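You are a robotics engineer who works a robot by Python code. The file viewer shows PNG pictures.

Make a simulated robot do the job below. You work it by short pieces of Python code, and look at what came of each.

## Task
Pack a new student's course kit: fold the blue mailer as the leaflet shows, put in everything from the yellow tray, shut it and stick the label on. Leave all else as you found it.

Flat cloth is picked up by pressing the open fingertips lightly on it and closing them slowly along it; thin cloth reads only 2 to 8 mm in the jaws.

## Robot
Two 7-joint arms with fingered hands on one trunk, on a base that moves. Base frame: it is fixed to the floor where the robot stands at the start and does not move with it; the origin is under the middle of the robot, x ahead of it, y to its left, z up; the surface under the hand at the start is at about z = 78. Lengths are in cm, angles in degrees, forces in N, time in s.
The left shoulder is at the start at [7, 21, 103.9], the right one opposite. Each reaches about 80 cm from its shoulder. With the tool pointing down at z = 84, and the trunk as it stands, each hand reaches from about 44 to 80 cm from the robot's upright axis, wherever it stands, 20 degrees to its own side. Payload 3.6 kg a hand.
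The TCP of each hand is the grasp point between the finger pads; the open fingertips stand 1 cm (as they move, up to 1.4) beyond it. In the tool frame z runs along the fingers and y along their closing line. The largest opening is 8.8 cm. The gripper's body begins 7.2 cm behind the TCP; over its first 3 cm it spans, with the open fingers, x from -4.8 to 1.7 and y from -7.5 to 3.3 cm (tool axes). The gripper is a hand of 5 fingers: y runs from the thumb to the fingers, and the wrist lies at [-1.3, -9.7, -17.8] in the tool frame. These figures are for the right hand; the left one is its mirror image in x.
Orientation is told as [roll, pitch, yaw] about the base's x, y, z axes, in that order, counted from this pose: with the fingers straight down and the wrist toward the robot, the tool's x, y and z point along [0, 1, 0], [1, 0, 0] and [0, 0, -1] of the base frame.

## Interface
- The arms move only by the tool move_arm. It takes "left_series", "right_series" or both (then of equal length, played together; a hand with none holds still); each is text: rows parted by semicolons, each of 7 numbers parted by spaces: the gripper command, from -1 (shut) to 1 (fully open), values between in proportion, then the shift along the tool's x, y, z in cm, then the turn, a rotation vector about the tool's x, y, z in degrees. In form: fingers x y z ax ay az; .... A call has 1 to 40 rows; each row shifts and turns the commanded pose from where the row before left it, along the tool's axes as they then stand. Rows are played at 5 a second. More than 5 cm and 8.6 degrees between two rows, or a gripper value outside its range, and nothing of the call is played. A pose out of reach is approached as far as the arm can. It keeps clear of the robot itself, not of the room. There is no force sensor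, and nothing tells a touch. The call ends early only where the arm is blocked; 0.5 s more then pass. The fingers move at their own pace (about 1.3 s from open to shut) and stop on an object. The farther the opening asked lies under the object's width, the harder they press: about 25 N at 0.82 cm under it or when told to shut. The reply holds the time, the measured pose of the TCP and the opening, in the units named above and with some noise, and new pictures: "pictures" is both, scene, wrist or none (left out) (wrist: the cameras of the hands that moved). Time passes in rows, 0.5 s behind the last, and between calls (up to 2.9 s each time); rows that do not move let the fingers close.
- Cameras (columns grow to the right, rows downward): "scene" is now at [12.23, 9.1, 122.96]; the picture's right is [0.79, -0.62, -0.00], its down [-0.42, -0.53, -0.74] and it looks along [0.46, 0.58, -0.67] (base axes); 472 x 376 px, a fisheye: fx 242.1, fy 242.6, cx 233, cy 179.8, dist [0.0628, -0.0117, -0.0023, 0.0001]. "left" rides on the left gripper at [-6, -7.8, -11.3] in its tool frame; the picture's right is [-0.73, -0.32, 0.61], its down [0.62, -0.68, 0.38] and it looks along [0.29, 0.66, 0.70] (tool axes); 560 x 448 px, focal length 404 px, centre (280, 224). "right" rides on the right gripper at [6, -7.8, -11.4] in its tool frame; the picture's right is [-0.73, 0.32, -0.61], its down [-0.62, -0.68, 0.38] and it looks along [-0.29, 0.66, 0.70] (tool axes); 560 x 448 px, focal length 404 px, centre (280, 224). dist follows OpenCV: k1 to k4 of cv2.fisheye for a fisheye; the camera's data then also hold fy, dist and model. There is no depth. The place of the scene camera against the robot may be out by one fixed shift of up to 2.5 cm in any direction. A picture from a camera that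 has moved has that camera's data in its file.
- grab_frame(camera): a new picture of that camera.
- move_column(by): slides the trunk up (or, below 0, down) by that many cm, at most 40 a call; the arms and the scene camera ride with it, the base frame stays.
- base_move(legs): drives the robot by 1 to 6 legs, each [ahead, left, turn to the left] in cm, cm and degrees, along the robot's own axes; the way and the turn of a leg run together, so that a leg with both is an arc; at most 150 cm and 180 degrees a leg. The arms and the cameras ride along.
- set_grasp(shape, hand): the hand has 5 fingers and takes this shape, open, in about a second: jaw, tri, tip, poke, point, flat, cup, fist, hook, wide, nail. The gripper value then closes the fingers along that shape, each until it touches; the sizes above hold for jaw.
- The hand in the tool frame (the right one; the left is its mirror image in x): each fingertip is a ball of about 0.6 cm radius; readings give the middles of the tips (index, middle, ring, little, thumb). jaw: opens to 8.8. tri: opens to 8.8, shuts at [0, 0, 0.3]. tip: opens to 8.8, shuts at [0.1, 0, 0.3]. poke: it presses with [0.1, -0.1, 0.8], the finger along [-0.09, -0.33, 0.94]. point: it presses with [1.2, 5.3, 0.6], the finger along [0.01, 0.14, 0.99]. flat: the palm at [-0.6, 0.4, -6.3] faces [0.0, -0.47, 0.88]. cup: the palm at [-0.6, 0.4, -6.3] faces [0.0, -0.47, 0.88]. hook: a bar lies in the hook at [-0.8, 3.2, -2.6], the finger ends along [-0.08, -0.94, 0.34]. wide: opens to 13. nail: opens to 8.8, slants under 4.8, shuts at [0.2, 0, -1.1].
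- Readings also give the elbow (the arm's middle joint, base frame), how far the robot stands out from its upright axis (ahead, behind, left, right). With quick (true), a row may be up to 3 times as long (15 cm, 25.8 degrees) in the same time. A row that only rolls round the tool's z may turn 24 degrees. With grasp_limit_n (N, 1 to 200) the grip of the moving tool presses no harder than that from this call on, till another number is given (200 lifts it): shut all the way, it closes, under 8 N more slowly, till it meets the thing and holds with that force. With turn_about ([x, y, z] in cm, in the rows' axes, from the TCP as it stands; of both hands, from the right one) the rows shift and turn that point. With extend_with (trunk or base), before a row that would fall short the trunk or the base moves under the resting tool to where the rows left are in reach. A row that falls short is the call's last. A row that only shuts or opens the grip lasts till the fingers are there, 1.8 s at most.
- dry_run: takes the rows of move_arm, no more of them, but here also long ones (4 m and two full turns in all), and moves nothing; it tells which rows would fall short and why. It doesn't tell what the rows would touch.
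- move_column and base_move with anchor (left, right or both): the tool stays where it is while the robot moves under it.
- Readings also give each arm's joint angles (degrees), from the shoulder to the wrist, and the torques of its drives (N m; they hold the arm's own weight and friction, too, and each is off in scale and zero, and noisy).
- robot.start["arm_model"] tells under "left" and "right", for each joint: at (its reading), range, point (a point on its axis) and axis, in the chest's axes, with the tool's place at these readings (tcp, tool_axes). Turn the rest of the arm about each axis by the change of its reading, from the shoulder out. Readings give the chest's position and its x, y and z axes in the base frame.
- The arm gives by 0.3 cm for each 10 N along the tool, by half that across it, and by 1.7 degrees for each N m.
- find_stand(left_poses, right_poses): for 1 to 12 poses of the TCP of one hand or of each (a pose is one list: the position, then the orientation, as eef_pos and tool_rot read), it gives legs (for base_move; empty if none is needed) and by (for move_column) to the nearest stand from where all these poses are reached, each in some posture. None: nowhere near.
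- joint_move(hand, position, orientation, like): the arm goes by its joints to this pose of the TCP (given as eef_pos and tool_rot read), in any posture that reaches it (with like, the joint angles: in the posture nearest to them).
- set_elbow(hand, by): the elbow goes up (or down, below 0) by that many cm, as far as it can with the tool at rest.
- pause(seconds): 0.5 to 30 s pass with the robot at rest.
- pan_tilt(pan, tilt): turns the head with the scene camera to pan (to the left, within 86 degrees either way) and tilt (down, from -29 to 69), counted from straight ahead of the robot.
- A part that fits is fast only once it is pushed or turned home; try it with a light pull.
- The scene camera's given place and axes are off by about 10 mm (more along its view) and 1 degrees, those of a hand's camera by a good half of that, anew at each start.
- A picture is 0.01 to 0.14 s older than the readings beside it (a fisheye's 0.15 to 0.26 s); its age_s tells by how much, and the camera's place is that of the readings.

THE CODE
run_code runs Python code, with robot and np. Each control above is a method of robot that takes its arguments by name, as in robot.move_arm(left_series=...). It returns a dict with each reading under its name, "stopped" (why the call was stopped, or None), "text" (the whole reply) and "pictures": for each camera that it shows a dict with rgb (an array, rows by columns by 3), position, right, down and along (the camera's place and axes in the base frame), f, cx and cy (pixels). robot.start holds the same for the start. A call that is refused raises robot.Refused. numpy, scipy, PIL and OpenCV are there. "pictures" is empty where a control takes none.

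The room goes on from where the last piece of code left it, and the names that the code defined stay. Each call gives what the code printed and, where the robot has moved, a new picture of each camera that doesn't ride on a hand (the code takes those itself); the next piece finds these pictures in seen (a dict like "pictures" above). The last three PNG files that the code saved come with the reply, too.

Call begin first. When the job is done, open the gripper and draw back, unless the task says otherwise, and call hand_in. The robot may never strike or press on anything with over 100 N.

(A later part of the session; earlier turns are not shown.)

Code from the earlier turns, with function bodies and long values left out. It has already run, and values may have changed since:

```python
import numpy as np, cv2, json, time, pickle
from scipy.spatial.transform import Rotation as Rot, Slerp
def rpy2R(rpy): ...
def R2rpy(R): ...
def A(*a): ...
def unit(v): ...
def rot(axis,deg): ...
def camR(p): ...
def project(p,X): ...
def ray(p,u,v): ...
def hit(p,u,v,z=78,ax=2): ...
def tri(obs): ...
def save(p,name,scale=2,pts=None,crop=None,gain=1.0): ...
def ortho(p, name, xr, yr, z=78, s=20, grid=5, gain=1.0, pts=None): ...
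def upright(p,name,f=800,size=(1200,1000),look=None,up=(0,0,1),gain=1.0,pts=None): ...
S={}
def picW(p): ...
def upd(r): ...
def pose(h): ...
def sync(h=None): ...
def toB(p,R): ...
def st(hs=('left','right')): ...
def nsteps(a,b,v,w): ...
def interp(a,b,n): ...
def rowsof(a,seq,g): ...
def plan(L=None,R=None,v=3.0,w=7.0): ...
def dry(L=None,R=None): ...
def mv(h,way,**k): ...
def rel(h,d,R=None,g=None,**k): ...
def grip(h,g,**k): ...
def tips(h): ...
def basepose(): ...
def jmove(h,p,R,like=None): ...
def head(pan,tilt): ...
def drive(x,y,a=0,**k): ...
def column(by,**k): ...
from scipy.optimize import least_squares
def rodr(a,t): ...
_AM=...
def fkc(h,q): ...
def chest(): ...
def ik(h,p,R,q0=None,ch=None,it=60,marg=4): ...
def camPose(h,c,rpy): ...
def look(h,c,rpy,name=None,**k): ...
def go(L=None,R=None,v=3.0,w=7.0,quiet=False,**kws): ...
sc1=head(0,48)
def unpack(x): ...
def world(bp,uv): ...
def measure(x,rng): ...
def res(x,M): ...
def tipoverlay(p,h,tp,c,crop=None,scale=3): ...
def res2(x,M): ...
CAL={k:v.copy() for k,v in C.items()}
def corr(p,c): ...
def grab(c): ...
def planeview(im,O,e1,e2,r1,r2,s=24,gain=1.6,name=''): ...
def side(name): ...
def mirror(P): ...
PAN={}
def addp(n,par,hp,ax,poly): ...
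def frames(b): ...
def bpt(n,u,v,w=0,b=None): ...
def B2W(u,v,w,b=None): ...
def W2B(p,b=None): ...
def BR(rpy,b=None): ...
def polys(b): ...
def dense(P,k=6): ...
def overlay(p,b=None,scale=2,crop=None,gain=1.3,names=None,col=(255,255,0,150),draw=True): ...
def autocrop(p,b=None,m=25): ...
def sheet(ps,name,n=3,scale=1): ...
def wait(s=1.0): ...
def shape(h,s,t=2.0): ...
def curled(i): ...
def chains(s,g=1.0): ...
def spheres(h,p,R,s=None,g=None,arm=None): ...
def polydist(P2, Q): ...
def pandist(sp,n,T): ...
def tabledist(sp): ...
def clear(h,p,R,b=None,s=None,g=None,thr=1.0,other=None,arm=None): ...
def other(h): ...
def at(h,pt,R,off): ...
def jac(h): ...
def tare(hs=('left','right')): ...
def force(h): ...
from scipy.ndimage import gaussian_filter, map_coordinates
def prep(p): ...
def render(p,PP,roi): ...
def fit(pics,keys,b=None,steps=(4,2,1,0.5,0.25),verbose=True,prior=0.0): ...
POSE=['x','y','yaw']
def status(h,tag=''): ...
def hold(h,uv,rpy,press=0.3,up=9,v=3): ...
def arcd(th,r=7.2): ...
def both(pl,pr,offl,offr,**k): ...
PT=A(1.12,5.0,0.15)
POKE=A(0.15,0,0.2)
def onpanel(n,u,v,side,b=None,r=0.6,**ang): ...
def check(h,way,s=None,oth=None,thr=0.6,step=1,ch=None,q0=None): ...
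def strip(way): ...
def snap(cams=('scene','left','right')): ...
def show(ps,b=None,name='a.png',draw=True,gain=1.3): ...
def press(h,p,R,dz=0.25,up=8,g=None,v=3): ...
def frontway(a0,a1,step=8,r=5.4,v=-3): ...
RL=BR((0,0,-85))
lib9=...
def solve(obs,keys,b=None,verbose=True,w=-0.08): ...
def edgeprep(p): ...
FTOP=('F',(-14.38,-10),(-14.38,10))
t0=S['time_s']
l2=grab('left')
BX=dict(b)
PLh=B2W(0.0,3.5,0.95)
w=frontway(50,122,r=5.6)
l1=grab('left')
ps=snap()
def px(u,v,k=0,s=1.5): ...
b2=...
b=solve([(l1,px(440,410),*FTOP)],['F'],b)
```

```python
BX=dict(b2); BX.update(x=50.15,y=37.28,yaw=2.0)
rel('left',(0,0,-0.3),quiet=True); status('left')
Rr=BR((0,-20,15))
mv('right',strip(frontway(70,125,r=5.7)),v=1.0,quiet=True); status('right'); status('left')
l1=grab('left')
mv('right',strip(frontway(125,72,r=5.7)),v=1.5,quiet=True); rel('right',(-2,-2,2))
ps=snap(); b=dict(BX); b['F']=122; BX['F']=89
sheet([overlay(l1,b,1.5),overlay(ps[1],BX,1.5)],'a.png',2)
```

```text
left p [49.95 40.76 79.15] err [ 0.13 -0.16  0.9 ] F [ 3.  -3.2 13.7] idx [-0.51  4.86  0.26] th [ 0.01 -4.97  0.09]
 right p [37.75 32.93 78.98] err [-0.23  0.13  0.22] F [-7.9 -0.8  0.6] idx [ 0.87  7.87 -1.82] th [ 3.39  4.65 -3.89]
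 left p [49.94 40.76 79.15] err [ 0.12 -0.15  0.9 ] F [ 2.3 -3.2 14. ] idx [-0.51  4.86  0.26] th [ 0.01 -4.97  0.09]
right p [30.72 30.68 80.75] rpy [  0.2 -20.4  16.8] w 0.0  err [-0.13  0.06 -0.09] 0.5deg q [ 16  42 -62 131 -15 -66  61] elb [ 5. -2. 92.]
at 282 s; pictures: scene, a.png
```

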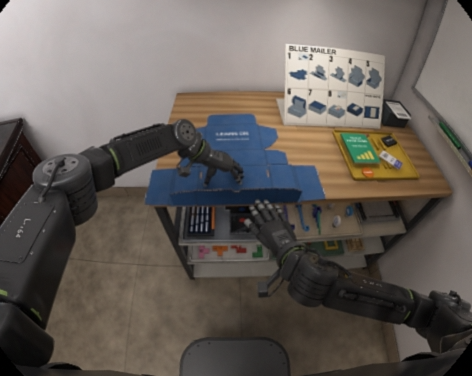

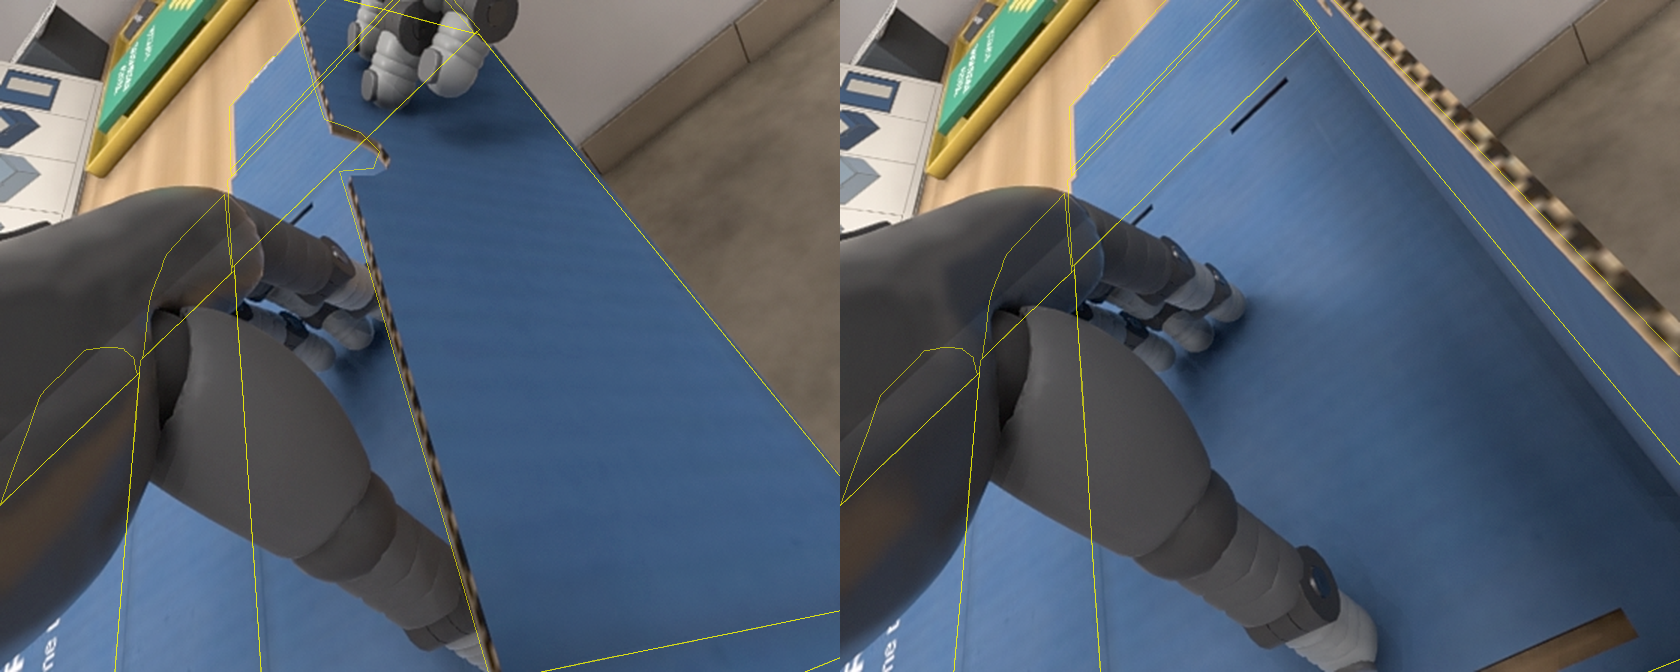

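```python
BX['F']=89.5
mv('right',[(A(32,18,88),Rr),(A(42,10,94),rpy2R([0,0,35]))],quiet=True)
rel('left',(0,0,10),quiet=True)
RL=BR((0,0,0)); Pg=B2W(-7.2,3.0,5.2)
way=[(Pg+A(0,0,6),RL,0.0),(Pg,RL,0.0),(Pg+A(0,12.3,0),RL,0.0)]
check('left',way[:2]); print(ik('left',*way[2][:2])[:3])
mv('left',way[:2]); tare()
grip('left',-1,grasp_limit_n=10); wait(1.0); status('left'); print(S['left_fingertips'],S['left_gripper_width'])
ps=snap(); show(ps[:2])
```

```text
0 [42.8 40.  89.4] ik 0.0 0.0 [  98   22 -115  106   52  -69  100] {}
1 [42.8 40.  83.4] ik 0.0 0.0 [  86   22 -111  102   41  -70   99] {}
(array([  77.68,   45.3 , -101.53,  110.74,   35.73,  -65.78,   84.11]), np.float64(2.0791723739534308e-14), np.float64(2.263050988421017e-14))
left p [42.89 39.88 83.55] rpy [0.1 0.2 1.7] w 4.39  err [ 0.04 -0.15  0.15] 0.4deg q [  92   19 -118  102   45  -66  104] elb [ 27.  66. 115.]
left p [42.9  39.87 83.53] rpy [0.  0.2 1.6] w 0.0  err [ 0.05 -0.16  0.13] 0.4deg q [  92   19 -118  102   45  -66  104] elb [ 27.  66. 115.]
 left p [42.9  39.87 83.55] err [ 0.05 -0.16  0.15] F [-0.1 -0.1  0.6] idx [-0.44  0.14  0.35] th [ 0.04 -1.    0.31]
[[-0.44, 0.14, 0.35], [0.85, 0.15, 0.33], [2.35, 0.09, 0.06], [3.68, -0.03, -0.99], [0.04, -1.0, 0.31]] 0.0
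at 295 s; pictures: scene, a.png
```

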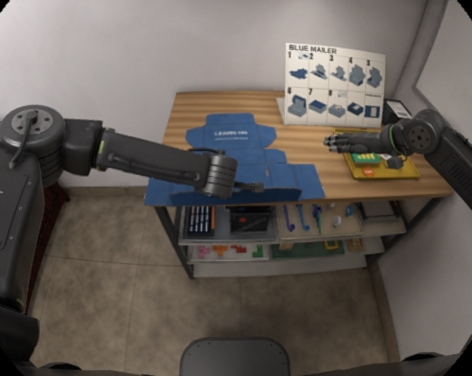

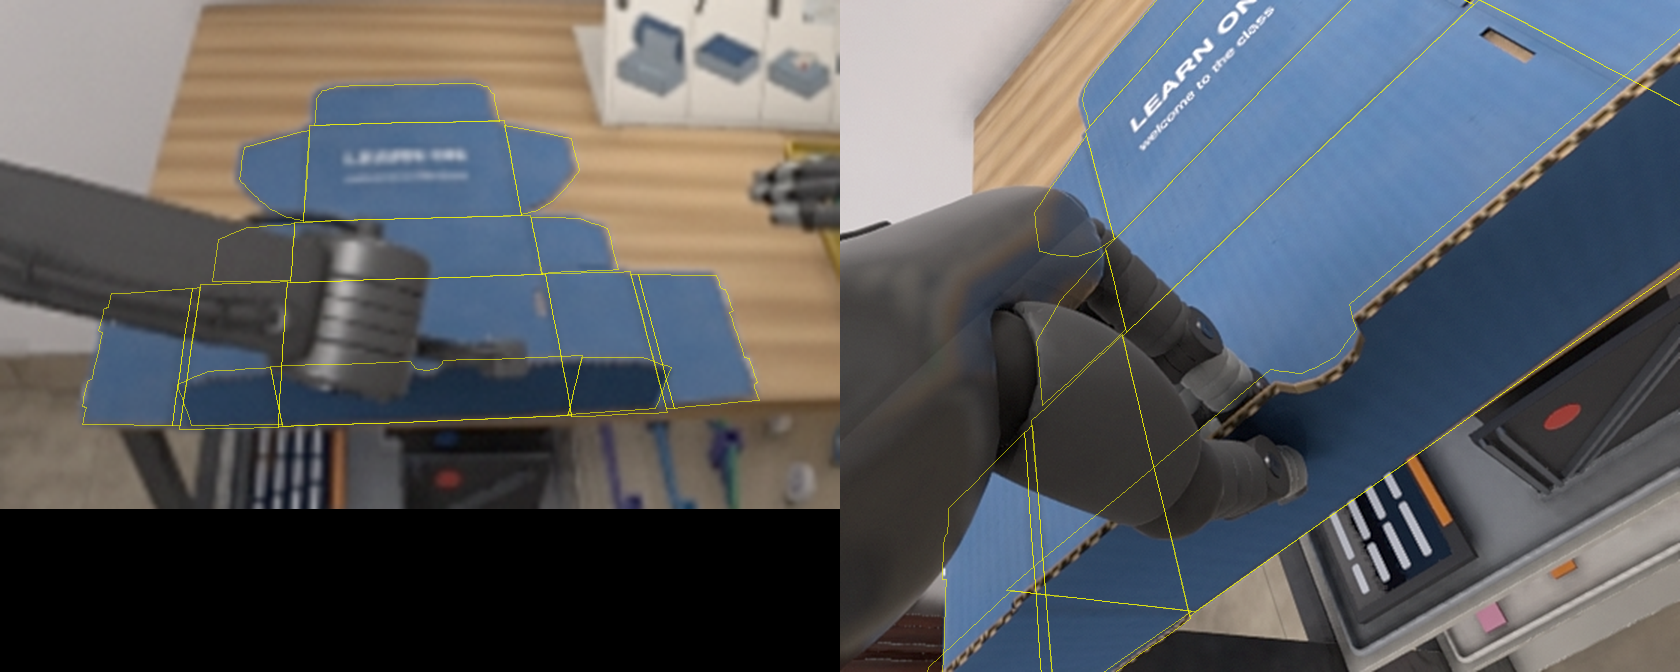

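```python
rel('left',(0.3,12.6,0),R=rpy2R([0,0,0]),v=0.8); status('left')
grip('left',0.0,quiet=True); rel('left',(0,0,7),quiet=True)
mv('left',(A(48,70,96),rpy2R([0,0,-45])))
ps=snap(); BX.update(y=BX['y']+12.5,x=50.5,yaw=0); BX=fit(ps,POSE); show(ps)
```

```text
left p [43.12 52.88 83.51] rpy [ 0.1  0.1 -0.3] w 0.0  err [-0.03  0.25  0.11] 0.3deg q [  95   41 -124  110   39  -55   94] elb [ 22.  77. 116.]
 left p [43.12 52.88 83.51] err [-0.03  0.25  0.11] F [ 0.  -0.5  2.8] idx [-0.66  0.22  0.41] th [-0.03 -0.99  0.25]
left p [47.96 70.21 96.16] rpy [ -0.2  -0.2 -45.1] w 4.36  err [-0.04  0.21  0.16] 0.3deg q [ 102   63 -110   83  118  -49  -36] elb [ 14.  85. 118.]
fit 11445 {'x': 50.69, 'y': 50.34, 'yaw': 2.7, 'z': 78.2, 'F': 89.5}
at 304 s; pictures: scene, a.png
```

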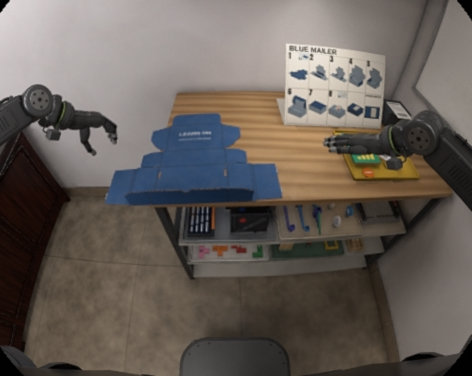

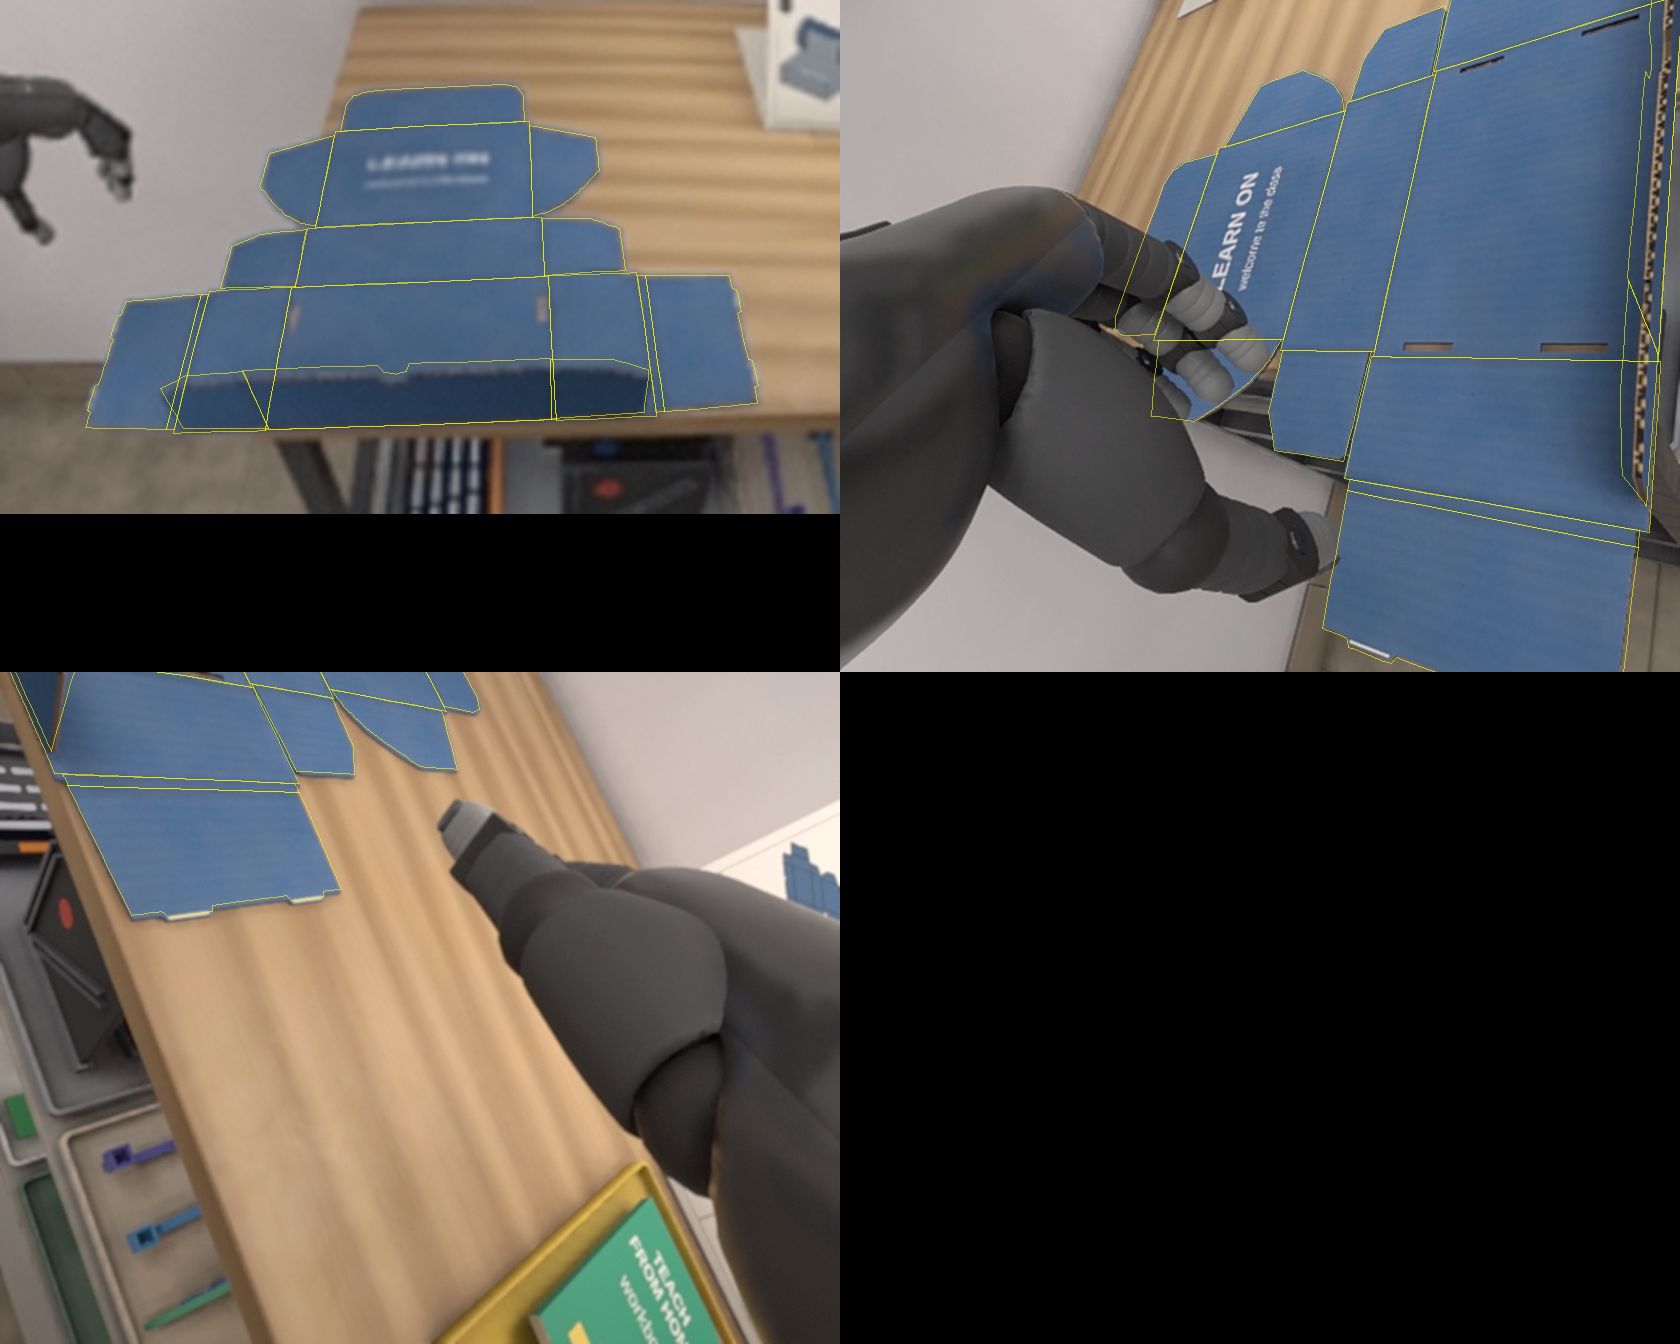

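```python
BX=solve([(ps[1],px(1650,300,1),*FTOP)],['F'])
s1=corr(sc1,CAL['scene']); print('cabinet foot',hit(s1,190/3,665/3,0),hit(s1,10/3,1050/3,0),'wall foot',hit(s1,300/3,660/3,0), 'cab top',hit(s1,35/3,425/3,75))
def fakechest(x,y,yaw=0,z=None): return A(x+0.2,y+0.3,z or S['chest position'][2]),rot([0,0,1],yaw)
ch=fakechest(5,54,0,110)
def backway1(a0,a1,n):
    out=[]
    for a in np.linspace(a0,a1,n):
        f=np.clip((a-8)/30,0,1)
        P,bb=onpanel('L',22.5-2.5*f,13.6-6.0*f,-1,B=a); bb['B']=max(a,0)
        R=BR((0,-71+14*np.clip(a/50,0,1),-92-14*np.clip((a-15)/50,0,1)))
        out.append((at('left',P,R,PT),R,None,bb))
    return out
check('left',backway1(-6,80,16),s='point',ch=ch,q0=[60,50,-60,70,140,-50,-80],thr=1.0)
```

```text
{'F': 84.4} res [-0.]
cabinet foot [ 98.24 162.24   0.  ] [ -0.7  178.53   0.  ] wall foot [101.72 130.8    0.  ] cab top [ 99.09 155.53  75.  ]
0 [73.5 66.8 71.2] ik 7.71 24.9 [  51   17  -55   17  160  -77 -124] {}
1 [73.6 66.8 72.7] ik 7.27 24.2 [  52   17  -55   18  160  -77 -123] {'Wl': 'index -0.1'}
2 [73.6 66.9 74.3] ik 6.69 22.8 [  53   18  -56   19  160  -77 -121] {'Wl': 'index -0.2'}
3 [73.2 66.4 75.8] ik 5.94 20.8 [  55   18  -57   20  160  -77 -119] {'Wl': 'index -0.3'}
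4 [72.6 65.3 77.2] ik 5.17 18.8 [  56   18  -59   21  160  -77 -118] {'Wl': 'index -0.4'}
5 [71.8 64.2 78.5] ik 4.56 17.5 [  57   19  -61   23  160  -77 -116] {'L': 'index 0.4', 'Wl': 'index -0.6'}
6 [71.  63.1 79.6] ik 4.01 16.1 [  58   19  -63   26  160  -77 -114] {'L': 'index -0.1', 'Wl': 'index -0.7'}
7 [70.1 62.  80.6] ik 3.55 14.2 [  59   17  -64   26  160  -77 -111] {'L': 'index -0.2', 'Wl': 'palm -0.7'}
8 [69.2 61.3 81.6] ik 3.12 13.1 [  60   18  -66   29  160  -77 -110] {'L': 'index -0.2', 'Wl': 'palm -0.6'}
9 [68.5 61.3 82.7] ik 2.82 12.4 [  61   20  -68   32  160  -77 -109] {'L': 'index -0.1', 'Wl': 'palm -0.4'}
10 [67.7 61.3 83.6] ik 2.57 11.8 [  62   21  -69   35  160  -77 -107] {'L': 'index -0.1', 'Wl': 'palm -0.1'}
11 [66.7 61.2 84.5] ik 2.42 11.5 [  62   23  -70   38  160  -77 -106] {'L': 'index -0.1', 'Wl': 'index 0.1'}
12 [65.7 61.1 85.2] ik 2.29 11.2 [  62   24  -70   42  160  -77 -105] {'L': 'index -0.1', 'Wl': 'index 0.2'}
13 [64.6 61.  85.8] ik 2.03 10.3 [  61   26  -70   45  160  -77 -104] {'L': 'index -0.1', 'Wl': 'index 0.3'}
14 [63.4 61.  86.2] ik 1.71 8.8 [  61   27  -69   48  160  -77 -103] {'L': 'index -0.1', 'Wl': 'index 0.4'}
15 [62.2 60.9 86.6] ik 1.41 7.4 [  60   28  -69   51  160  -77 -103] {'L': 'index -0.0', 'Wl': 'index 0.5'}
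at 304 s; pictures: none, as the robot has not moved
```

```python
lib10=r'''
def fakechest(x,y,yaw=0,z=None): return A(x+0.2,y+0.3,z or S['chest position'][2]),rot([0,0,1],yaw)
def margin(h,q):
    m=_AM[h]['rng']; d=np.minimum(q-m[:,0],m[:,1]-q); d[3]=min(q[3]-12,m[3,1]-q[3]); return d.min()
def standscore(poses,st_):
    ch=fakechest(*st_); sc=99
    for h,pp in poses.items():
        q=A(80,40,-90,80,80,-45,10)
        for w in pp:
            q,ep,er,_=ik(h,w[0],w[1],q,ch=ch,it=35,marg=2); sc=min(sc,margin(h,q) if ep<0.2 and er<1 else -ep-er/3)
    return sc
def findstand(poses,s0,xmax=12,zr=(98,125),steps=(8,4),yawr=(-50,50)):
    s=np.array(s0,float); best=standscore(poses,s)
    for d in steps:
        for it in range(8):
            imp=False
            for k in range(4):
                for sg in (1,-1):
                    t=s.copy(); t[k]+=sg*d*(1.5 if k==2 else 1)
                    if t[0]>xmax or not zr[0]<=t[3]<=zr[1] or not yawr[0]<=t[2]<=yawr[1]: continue
                    c=standscore(poses,t)
                    if c>best+0.3: s,best,imp=t,c,True; break
            if not imp or best>20: break
    print('stand',s,round(best,1)); return s
def mind(h,p,R,b,s=None,g=None,skip=('base',),table=False):
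    sp=spheres(h,p,R,s,g); T=frames(b); d=min(pandist(sp,n,T).min() for n in PAN if n not in skip)
    return min(d,tabledist(sp).min()) if table else d
'''
open('lib10.py','w').write(lib10); exec(lib10)
bb=dict(BX); bb['B']=125; res_=[]
for s,g,off in (('poke',1,POKE),('jaw',-1,A(-0.4,0.1,0.3)),('point',1,PT)):
  for yaw in (0,30,60,80):
    for pitch in (0,-10,-20):
        for roll in (0,):
            for u in (-4,-3,-2,-1,0):
              for v in (-7,-3,0):
                R=BR((roll,pitch,yaw)); p=at('right',B2W(u,v,0.62),R,off)
                res_.append((round(mind('right',p,R,bb,s,g,skip=('base','Sr','Sl')),2),s,yaw,pitch,u,v))
res_.sort(reverse=True); print(res_[:25])
```

```text
[(np.float64(1.17), 'point', 80, -20, -4, -7), (np.float64(1.15), 'point', 80, -20, -4, -3), (np.float64(0.75), 'jaw', 0, -10, -2, 0), (np.float64(0.75), 'jaw', 0, -10, -2, -3), (np.float64(0.75), 'jaw', 0, -10, -2, -7), (np.float64(0.73), 'jaw', 80, -20, -4, -7), (np.float64(0.72), 'point', 60, -20, -1, -7), (np.float64(0.68), 'point', 60, -10, -2, -3), (np.float64(0.68), 'point', 60, -10, -2, -7), (np.float64(0.68), 'point', 60, -20, 0, -7), (np.float64(0.59), 'point', 80, -20, -3, -7), (np.float64(0.59), 'point', 30, 0, 0, -7), (np.float64(0.56), 'point', 80, -10, -4, -7), (np.float64(0.52), 'point', 60, 0, -3, -7), (np.float64(0.49), 'point', 80, -20, -3, -3), (np.float64(0.49), 'jaw', 0, 0, -4, 0), (np.float64(0.49), 'jaw', 0, 0, -4, -3), (np.float64(0.49), 'jaw', 0, 0, -4, -7), (np.float64(0.48), 'jaw', 60, -20, -3, -7), (np.float64(0.48), 'jaw', 30, 0, -4, -7), (np.float64(0.45), 'point', 30, 0, 0, -3), (np.float64(0.4), 'jaw', 0, 0, -3, 0), (np.float64(0.4), 'jaw', 0, 0, -3, -3), (np.float64(0.4), 'jaw', 0, 0, -3, -7), (np.float64(0.38), 'jaw', 30, -10, -3, 0)]
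at 304 s; pictures: none, as the robot has not moved
```

```python
JS=A(-0.4,0.1,0.3)
Rh=BR((0,-10,0)); Ph=at('right',B2W(-2,2,0.62),Rh,JS)
def backway2(a0,a1,n):
    out=[]
    for a in np.linspace(a0,a1,n):
        P,bb=onpanel('B',13.6,6.0,-1,B=a); bb['B']=max(a,BX['B'])
        R=BR((0,-50+15*np.clip((a-60)/60,0,1),-106-10*np.clip((a-60)/60,0,1)))
        out.append((at('left',P,R,PT),R,None,bb))
    return out
check('left',backway2(50,125,6),s='point',ch=fakechest(10,78,-25,108),q0=[60,50,-60,70,140,-50,-80],thr=1.0)
t=time.time()
s=findstand({'left':backway1(-6,80,3)+backway2(60,125,2),'right':[(Ph,Rh)]},(10,74,-20,106),xmax=16); print(time.time()-t)
```

```text
0 [64.1 59.9 78.9] ik 0.0 0.0 [ 34  22 -29  65 120 -64 -89] {'B': 'index -0.1', 'L': 'index -0.2', 'Bl': 'index 0.9', 'Wl': 'palm -0.5'}
1 [62.9 59.9 80.1] ik 0.0 0.0 [ 33  24 -28  71 117 -63 -84] {'B': 'index -0.1', 'L': 'index 0.1', 'Wl': 'index 0.3'}
2 [61.5 59.9 81. ] ik 0.0 0.0 [ 34  27 -32  76 116 -62 -80] {'B': 'index -0.0', 'L': 'index 0.2', 'Wl': 'index 0.9'}
3 [60.1 60.  81.5] ik 0.0 0.0 [ 36  29 -37  80 115 -61 -76] {'B': 'index -0.0', 'L': 'index 0.3'}
4 [58.6 60.  81.6] ik 0.0 0.0 [ 39  32 -42  83 115 -60 -72] {'B': 'index -0.0', 'L': 'index 0.3'}
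5 [57.2 59.9 81.2] ik 0.0 0.0 [ 40  33 -45  86 114 -59 -70] {'B': 'index 0.0', 'L': 'index 0.3'}
stand [ 14.  98. -44.  98.] 22.9
2.36677885055542
at 304 s; pictures: none, as the robot has not moved
```

```python
poses={'left':backway1(-6,80,3)+backway2(60,125,2),'right':[(Ph,Rh)]}
for s in [(12,86,-32,104),(10,86,-30,104),(10,90,-35,104),(8,82,-30,104)]: print(s,standscore(poses,s))
go(L=(A(42,66,106),rpy2R([0,-20,-50])),R=(A(40,12,108),rpy2R([0,0,35])))
shape('left','point',0); shape('right','jaw',0); grip('right',-1,grasp_limit_n=200,quiet=True)
drive(10,88,-33); column(104-S['chest position'][2]); st()
sc=head(-8,38); show([sc])
```

```text
(12, 86, -32, 104) 2.0
(10, 86, -30, 104) -1.7948898664422774
(10, 90, -35, 104) -1.7375153402642574
(8, 82, -30, 104) -2.5247572219278798
left p [ 41.81  66.09 106.14] rpy [ -0.2 -19.9 -50.3] w 4.36  err [-0.19  0.09  0.14] 0.4deg q [ 107   80 -101  105  125  -44  -38] elb [  5.  88. 117.]
right p [ 39.79  12.06 107.86] rpy [-0.2 -0.2 34.8] w 0.0  err [-0.21  0.06 -0.14] 0.3deg q [ 78  68 -56 112  89 -76   9] elb [ 11. -11. 114.]
base [ 10.09  87.25 -32.8 ] None
chest [-21.7, 85.09, 103.8] None
left p [69.02 83.52 94.72] rpy [ -0.2 -19.9 -82.9] w 8.07  err [0. 0. 0.] 0.0deg q [ 109   79 -103  104  126  -44  -38] elb [ 50. 122. 106.]
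right p [37.91 39.06 96.72] rpy [-0.2 -0.3  2. ] w 0.0  err [0. 0. 0.] 0.0deg q [ 80  68 -57 112  89 -76   9] elb [  1.  35. 103.]
at 321 s; pictures: scene, a.png
```

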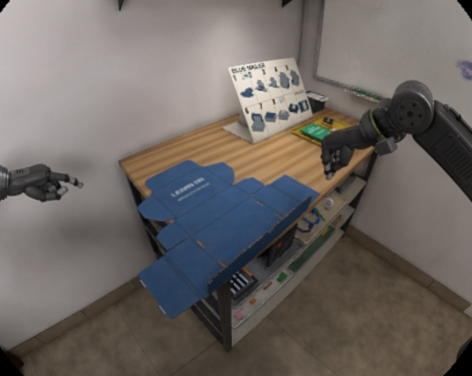

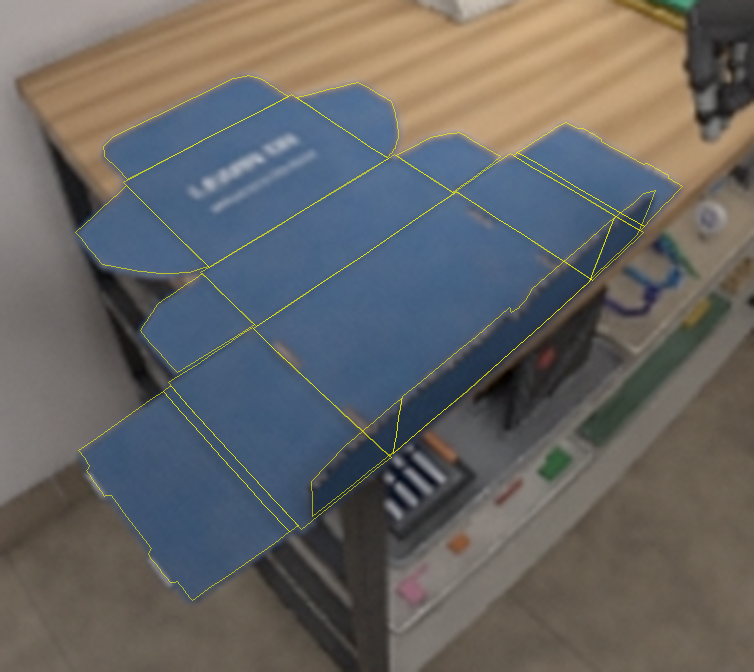

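```python
def corr(p,c):
    q=dict(p); Rc=camR(p); c=np.array(c); q['position']=p['position']+Rc.T@c[:3]
    Rn=Rot.from_rotvec(np.radians(c[3:6])).as_matrix()@Rc; q['right'],q['down'],q['along']=Rn
    if len(c)>6: q['position']=q['position']+rot([0,0,1],basepose()[2])@c[6:9]
    return q
def backway1(a0,a1,n):
    out=[]
    for a in np.linspace(a0,a1,n):
        f=np.clip((a-12)/36,0,1)
        P,bb=onpanel('L',22.5-3.5*f,13.4-5.8*f,-1,B=a); bb['B']=max(a,0)
        R=BR((0,-68+12*np.clip((a-20)/40,0,1),-84-20*np.clip((a-10)/50,0,1)))
        out.append((at('left',P,R,PT),R,None,bb))
    return out
column(-4)
check('left',backway1(-6,80,10),thr=1.0); check('right',[(Ph,Rh)])
print(B2W(22.5,13.4,0))
```

```text
chest [-21.79, 85.03, 100.04] None
0 [73.2 66.9 71.2] ik 0.0 0.0 [  28   12    4   54  119  -62 -106] {}
1 [73.4 66.9 73.8] ik 0.0 0.0 [ 28  11   7  60 114 -61 -99] {'Wl': 'index -0.3'}
2 [73.1 66.7 76.3] ik 0.0 0.0 [ 28  12   5  65 113 -60 -94] {'Wl': 'index -0.3'}
3 [71.8 65.1 78.5] ik 0.0 0.0 [ 29  13   1  68 113 -59 -90] {'Wl': 'index -0.5'}
4 [70.2 63.7 80.2] ik 0.0 0.0 [ 31  15  -4  71 112 -58 -83] {'L': 'index 0.1', 'Wl': 'index -0.6'}
5 [68.5 62.2 81.6] ik 0.0 0.0 [ 33  17  -9  74 111 -57 -78] {'L': 'index -0.1', 'Wl': 'palm -0.6'}
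6 [66.9 61.2 82.8] ik 0.0 0.0 [ 35  20 -14  76 111 -57 -74] {'L': 'index -0.1', 'Wl': 'palm -0.2'}
7 [65.6 61.2 84.1] ik 0.0 0.0 [ 37  22 -18  78 111 -58 -69] {'L': 'index -0.1', 'Wl': 'index 0.1'}
8 [63.8 61.1 85. ] ik 0.0 0.0 [ 36  23 -18  84 110 -55 -65] {'L': 'index -0.1', 'Wl': 'index 0.3'}
9 [62.  61.  85.7] ik 0.0 0.0 [ 34  24 -19  89 108 -53 -62] {'L': 'index -0.0', 'Wl': 'index 0.4'}
0 [48.4 52.6 79.1] ik 0.0 0.0 [ 72  50 -78 119  50 -55  41] {'base': 'thumb -0.0', 'table': 'thumb 0.2'}
[72.53 64.79 78.2 ]
at 322 s; pictures: scene
```

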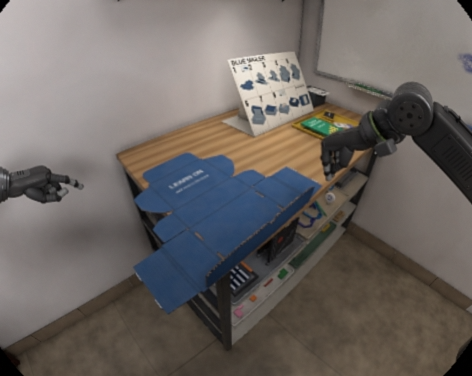

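```python
press('right',Ph,Rh,dz=0.7,up=11)
w=backway1(-6,40,13)
mv('left',[(w[0][0]+A(0,8,12),w[0][1]),(w[0][0]+A(0,7,0),w[0][1]),w[0][:2]]); tare(['left'])
mv('left',strip(w),v=1.2); status('left'); status('right')
ps=snap(); b=dict(BX); b.update(B=25,L=15,Wl=10); b=fit(ps[:1],['B','L','Wl','T'],b); show(ps,b)
```

```text
press right p [48.5  52.63 79.21] err [ 0.08 -0.    0.81] F [ 0.6 -0.6 17.4] idx [ 0.49 -0.13  0.15] th [-0.21  0.71 -0.33]
left p [73.2  66.96 71.1 ] rpy [ -0.  -67.9 -81.4] w 8.07  err [ 0.03  0.02 -0.15] 0.1deg q [  29   20  -12   54  138  -56 -112] elb [ 46. 101.  76.]
left p [69.07 62.34 81.15] rpy [  0.  -62.2 -93.2] w 0.0  err [ 0.24 -0.11 -0.23] 0.2deg q [ 36  28 -25  73 131 -47 -87] elb [ 50. 102.  79.]
 left p [69.07 62.34 81.15] err [ 0.24 -0.11 -0.23] F [-0.4  2.5 -2. ] idx [-1.05  5.27  0.09] th [-1.45  2.62 -2.23]
 right p [48.51 52.63 79.2 ] err [ 0.09 -0.01  0.8 ] F [ 3.4  1.6 16.5] idx [ 0.4  -0.16  0.18] th [-0.18  0.8  -0.28]
fit 6507 {'x': 50.69, 'y': 50.34, 'yaw': 2.7, 'z': 78.2, 'F': 84.4, 'B': 33.0, 'L': 12.5, 'T': 1.0, 'Wl': 7.0}
at 333 s; pictures: scene, a.png
```

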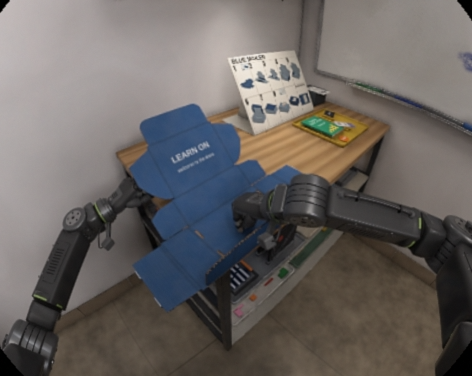

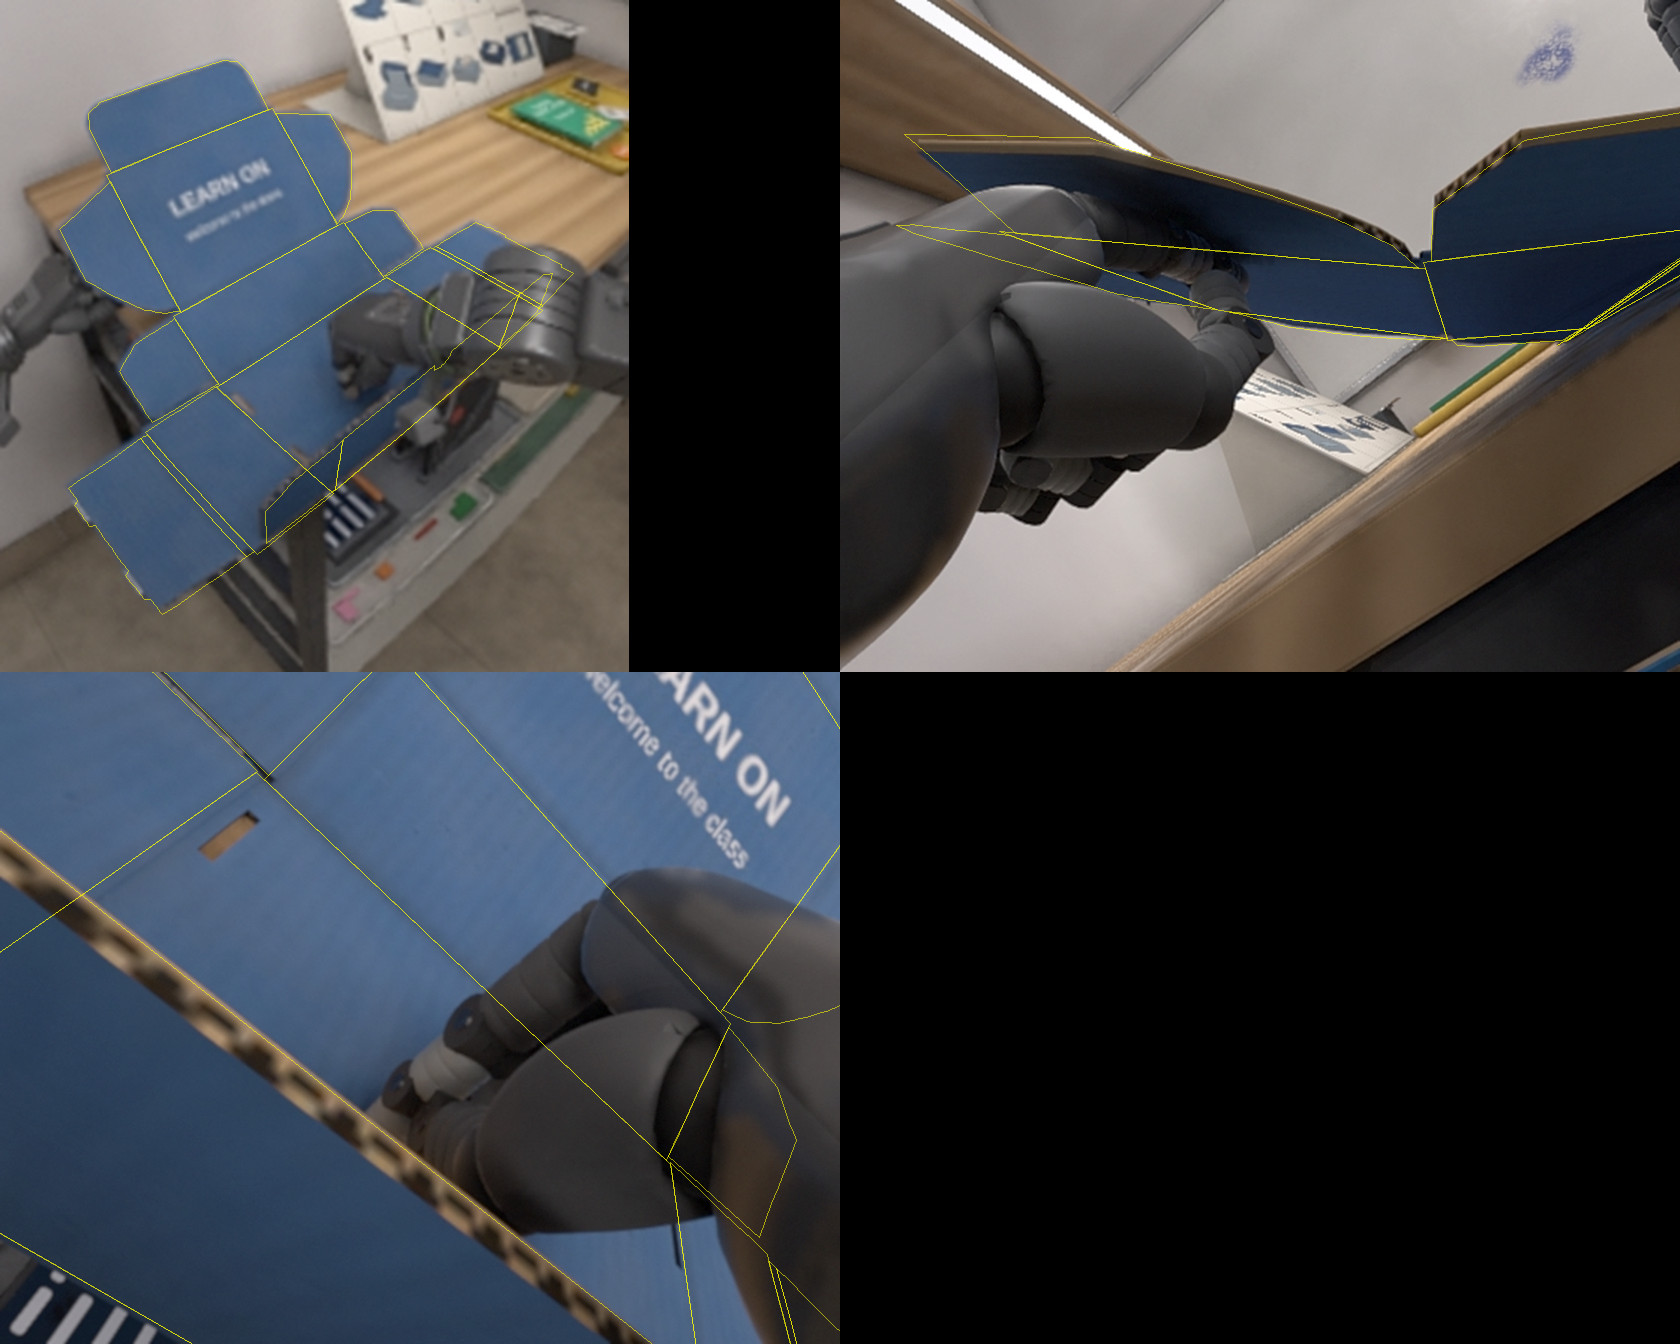

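```python
mv('left',strip(backway1(40,82,12)),v=1.2); status('left'); status('right')
w=backway2(68,100,8)
mv('left',[backway1(68,68,1)[0][:3],w[0][:3]],v=1.0,quiet=True); 
ps=snap(); b.update(B=68,L=3,Wl=0); b=fit(ps[:1],['B','L','Wl','T'],b)
mv('left',strip(w),v=1.0); status('left'); status('right')
ps=snap(); b.update(B=100); b=fit(ps[:2],['B','L','Wl','T'],b); show(ps,b)
```

```text
left p [61.67 61.09 85.64] rpy [  -0.1  -56.  -101. ] w 0.0  err [ 0.12  0.06 -0.13] 0.2deg q [ 40  35 -35  91 124 -40 -68] elb [ 51. 105.  82.]
 left p [61.67 61.09 85.64] err [ 0.12  0.06 -0.13] F [-1.5 -0.6 -1.8] idx [-1.05  5.27  0.09] th [-1.45  2.62 -2.23]
 right p [48.51 52.62 79.2 ] err [ 0.08 -0.02  0.8 ] F [ 3.3  2.  16.2] idx [ 0.4  -0.16  0.18] th [-0.18  0.8  -0.28]
fit 8294 {'x': 50.69, 'y': 50.34, 'yaw': 2.7, 'z': 78.2, 'F': 84.4, 'B': 59.0, 'L': 12.0, 'T': -11.0, 'Wl': 2.0}
left p [59.79 59.97 81.42] rpy [   0.   -40.  -109.8] w 8.06  err [ 0.21  0.   -0.17] 0.2deg q [ 50  35 -48  86 117 -48 -61] elb [ 54. 103.  85.]
 left p [59.79 59.97 81.42] err [ 0.21  0.   -0.17] F [-1.3  4.4 -1.6] idx [-1.22  5.25  0.01] th [-1.45  2.62 -2.23]
 right p [48.5  52.62 79.2 ] err [ 0.07 -0.01  0.8 ] F [ 2.4  2.3 17.1] idx [ 0.4  -0.16  0.18] th [-0.18  0.8  -0.28]
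fit 14275 {'x': 50.69, 'y': 50.34, 'yaw': 2.7, 'z': 78.2, 'F': 84.4, 'B': 92.0, 'L': 9.0, 'T': -2.5, 'Wl': 10.0}
at 340 s; pictures: scene, a.png
```

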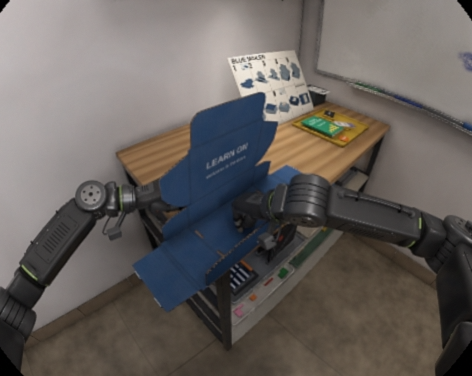

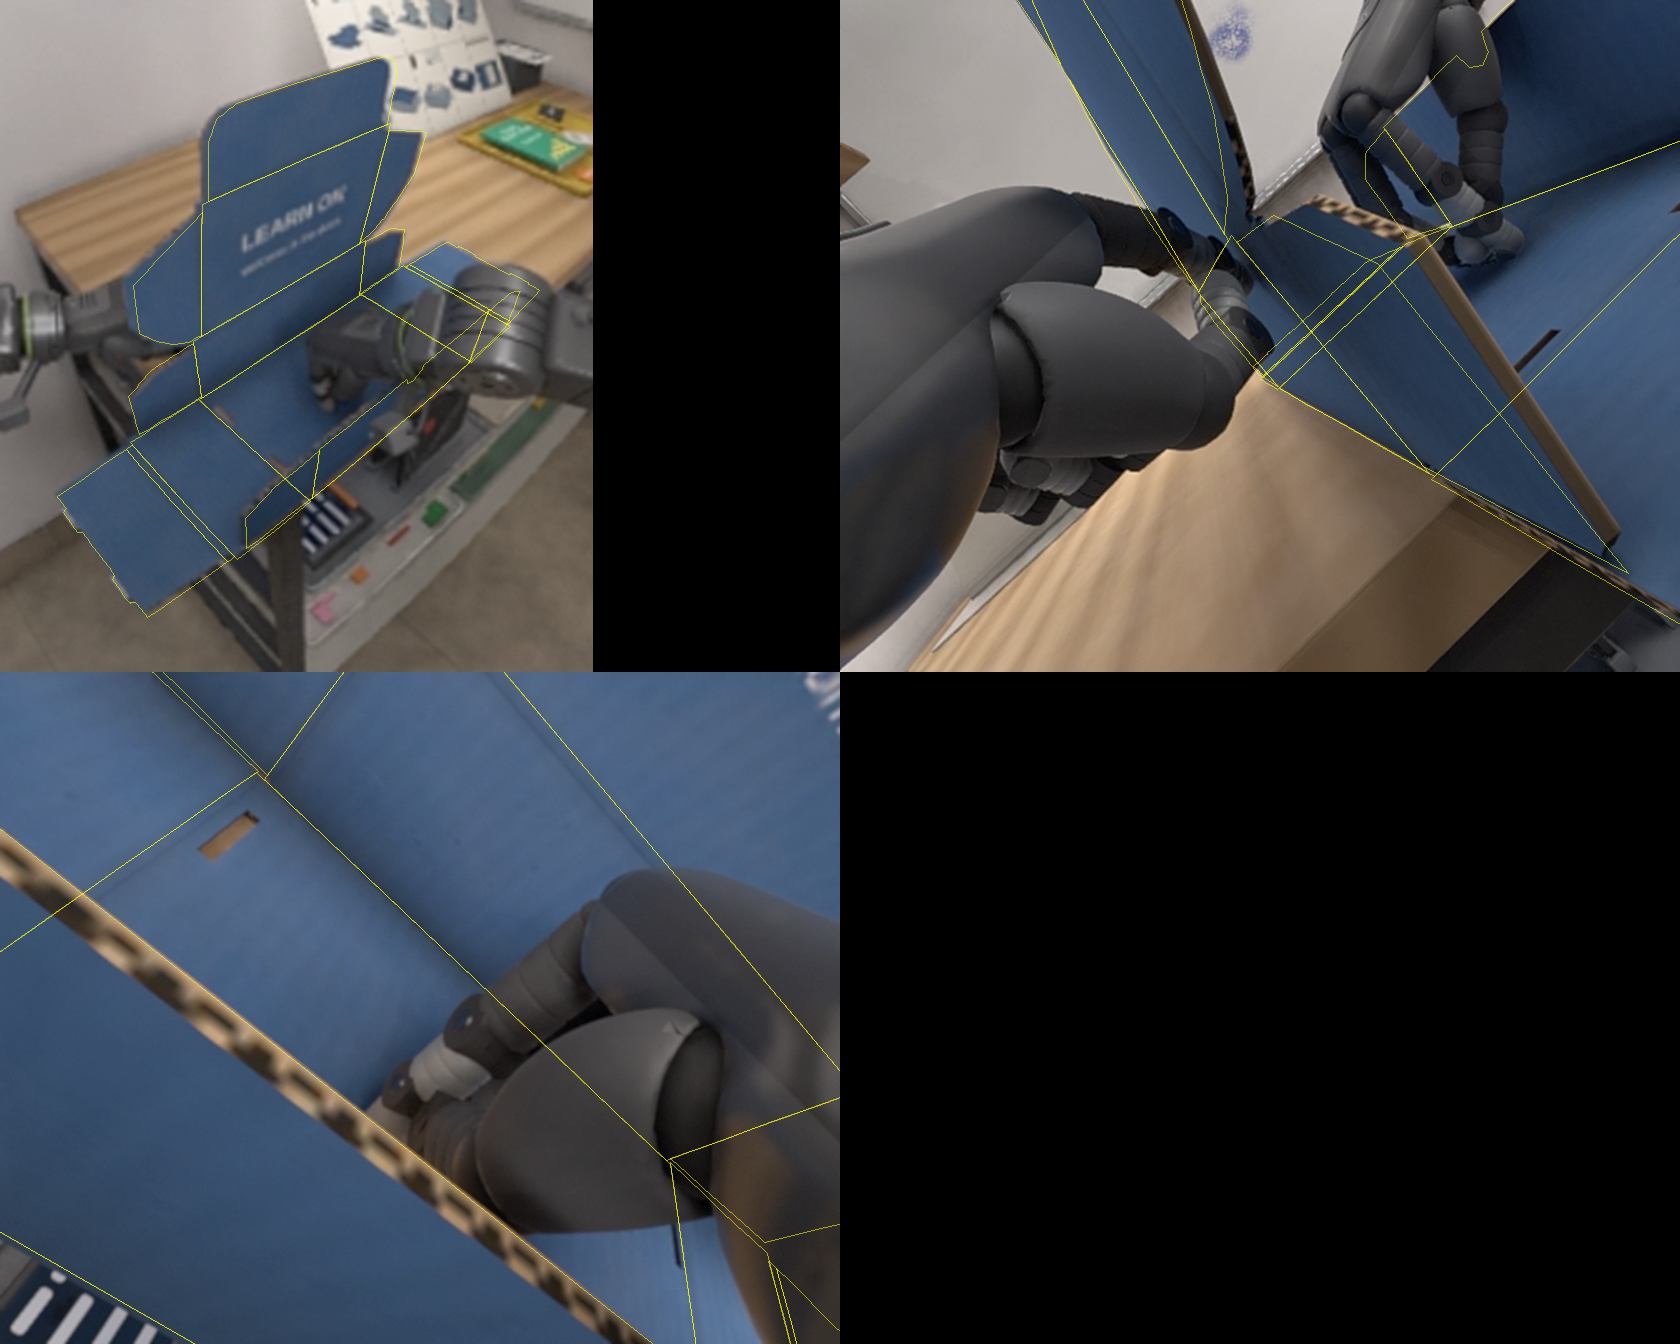

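```python
BLE=('Bl',(7.55,17.2),(12.65,17.2))
b=solve([(ps[1],px(1500,365,1),*BLE)],['B'],b)
mv('left',strip(backway2(100,124,7)),v=1.0); status('left'); status('right')
l1=grab('left'); b1=dict(b); b1['B']=122
mv('left',strip(backway2(124,75,10)),v=1.2)
ps=snap(); b['B']=89; b['L']=3
sheet([overlay(l1,b1,1.5),overlay(ps[1],b,1.5)],'b.png',2); show(ps[:1],b)
```

```text
{'B': 99.6} res [0.]
left p [57.49 59.83 81.12] rpy [  -0.1  -34.9 -113.1] w 0.0  err [ 0.23 -0.1  -0.11] 0.2deg q [ 53  36 -52  88 114 -50 -56] elb [ 54. 103.  85.]
 left p [57.49 59.83 81.12] err [ 0.23 -0.1  -0.11] F [-1.9  7.  -0.4] idx [-1.14  5.3  -0.02] th [-1.45  2.62 -2.23]
 right p [48.5  52.62 79.2 ] err [ 0.07 -0.01  0.8 ] F [ 1.9  1.1 16.6] idx [ 0.4  -0.16  0.18] th [-0.18  0.8  -0.28]
left p [62.21 59.86 80.55] rpy [  -0.   -46.2 -105.7] w 8.06  err [ 0.21 -0.05 -0.17] 0.1deg q [ 45  33 -42  81 121 -47 -69] elb [ 52. 103.  82.]
at 345 s; pictures: scene, b.png, a.png
```

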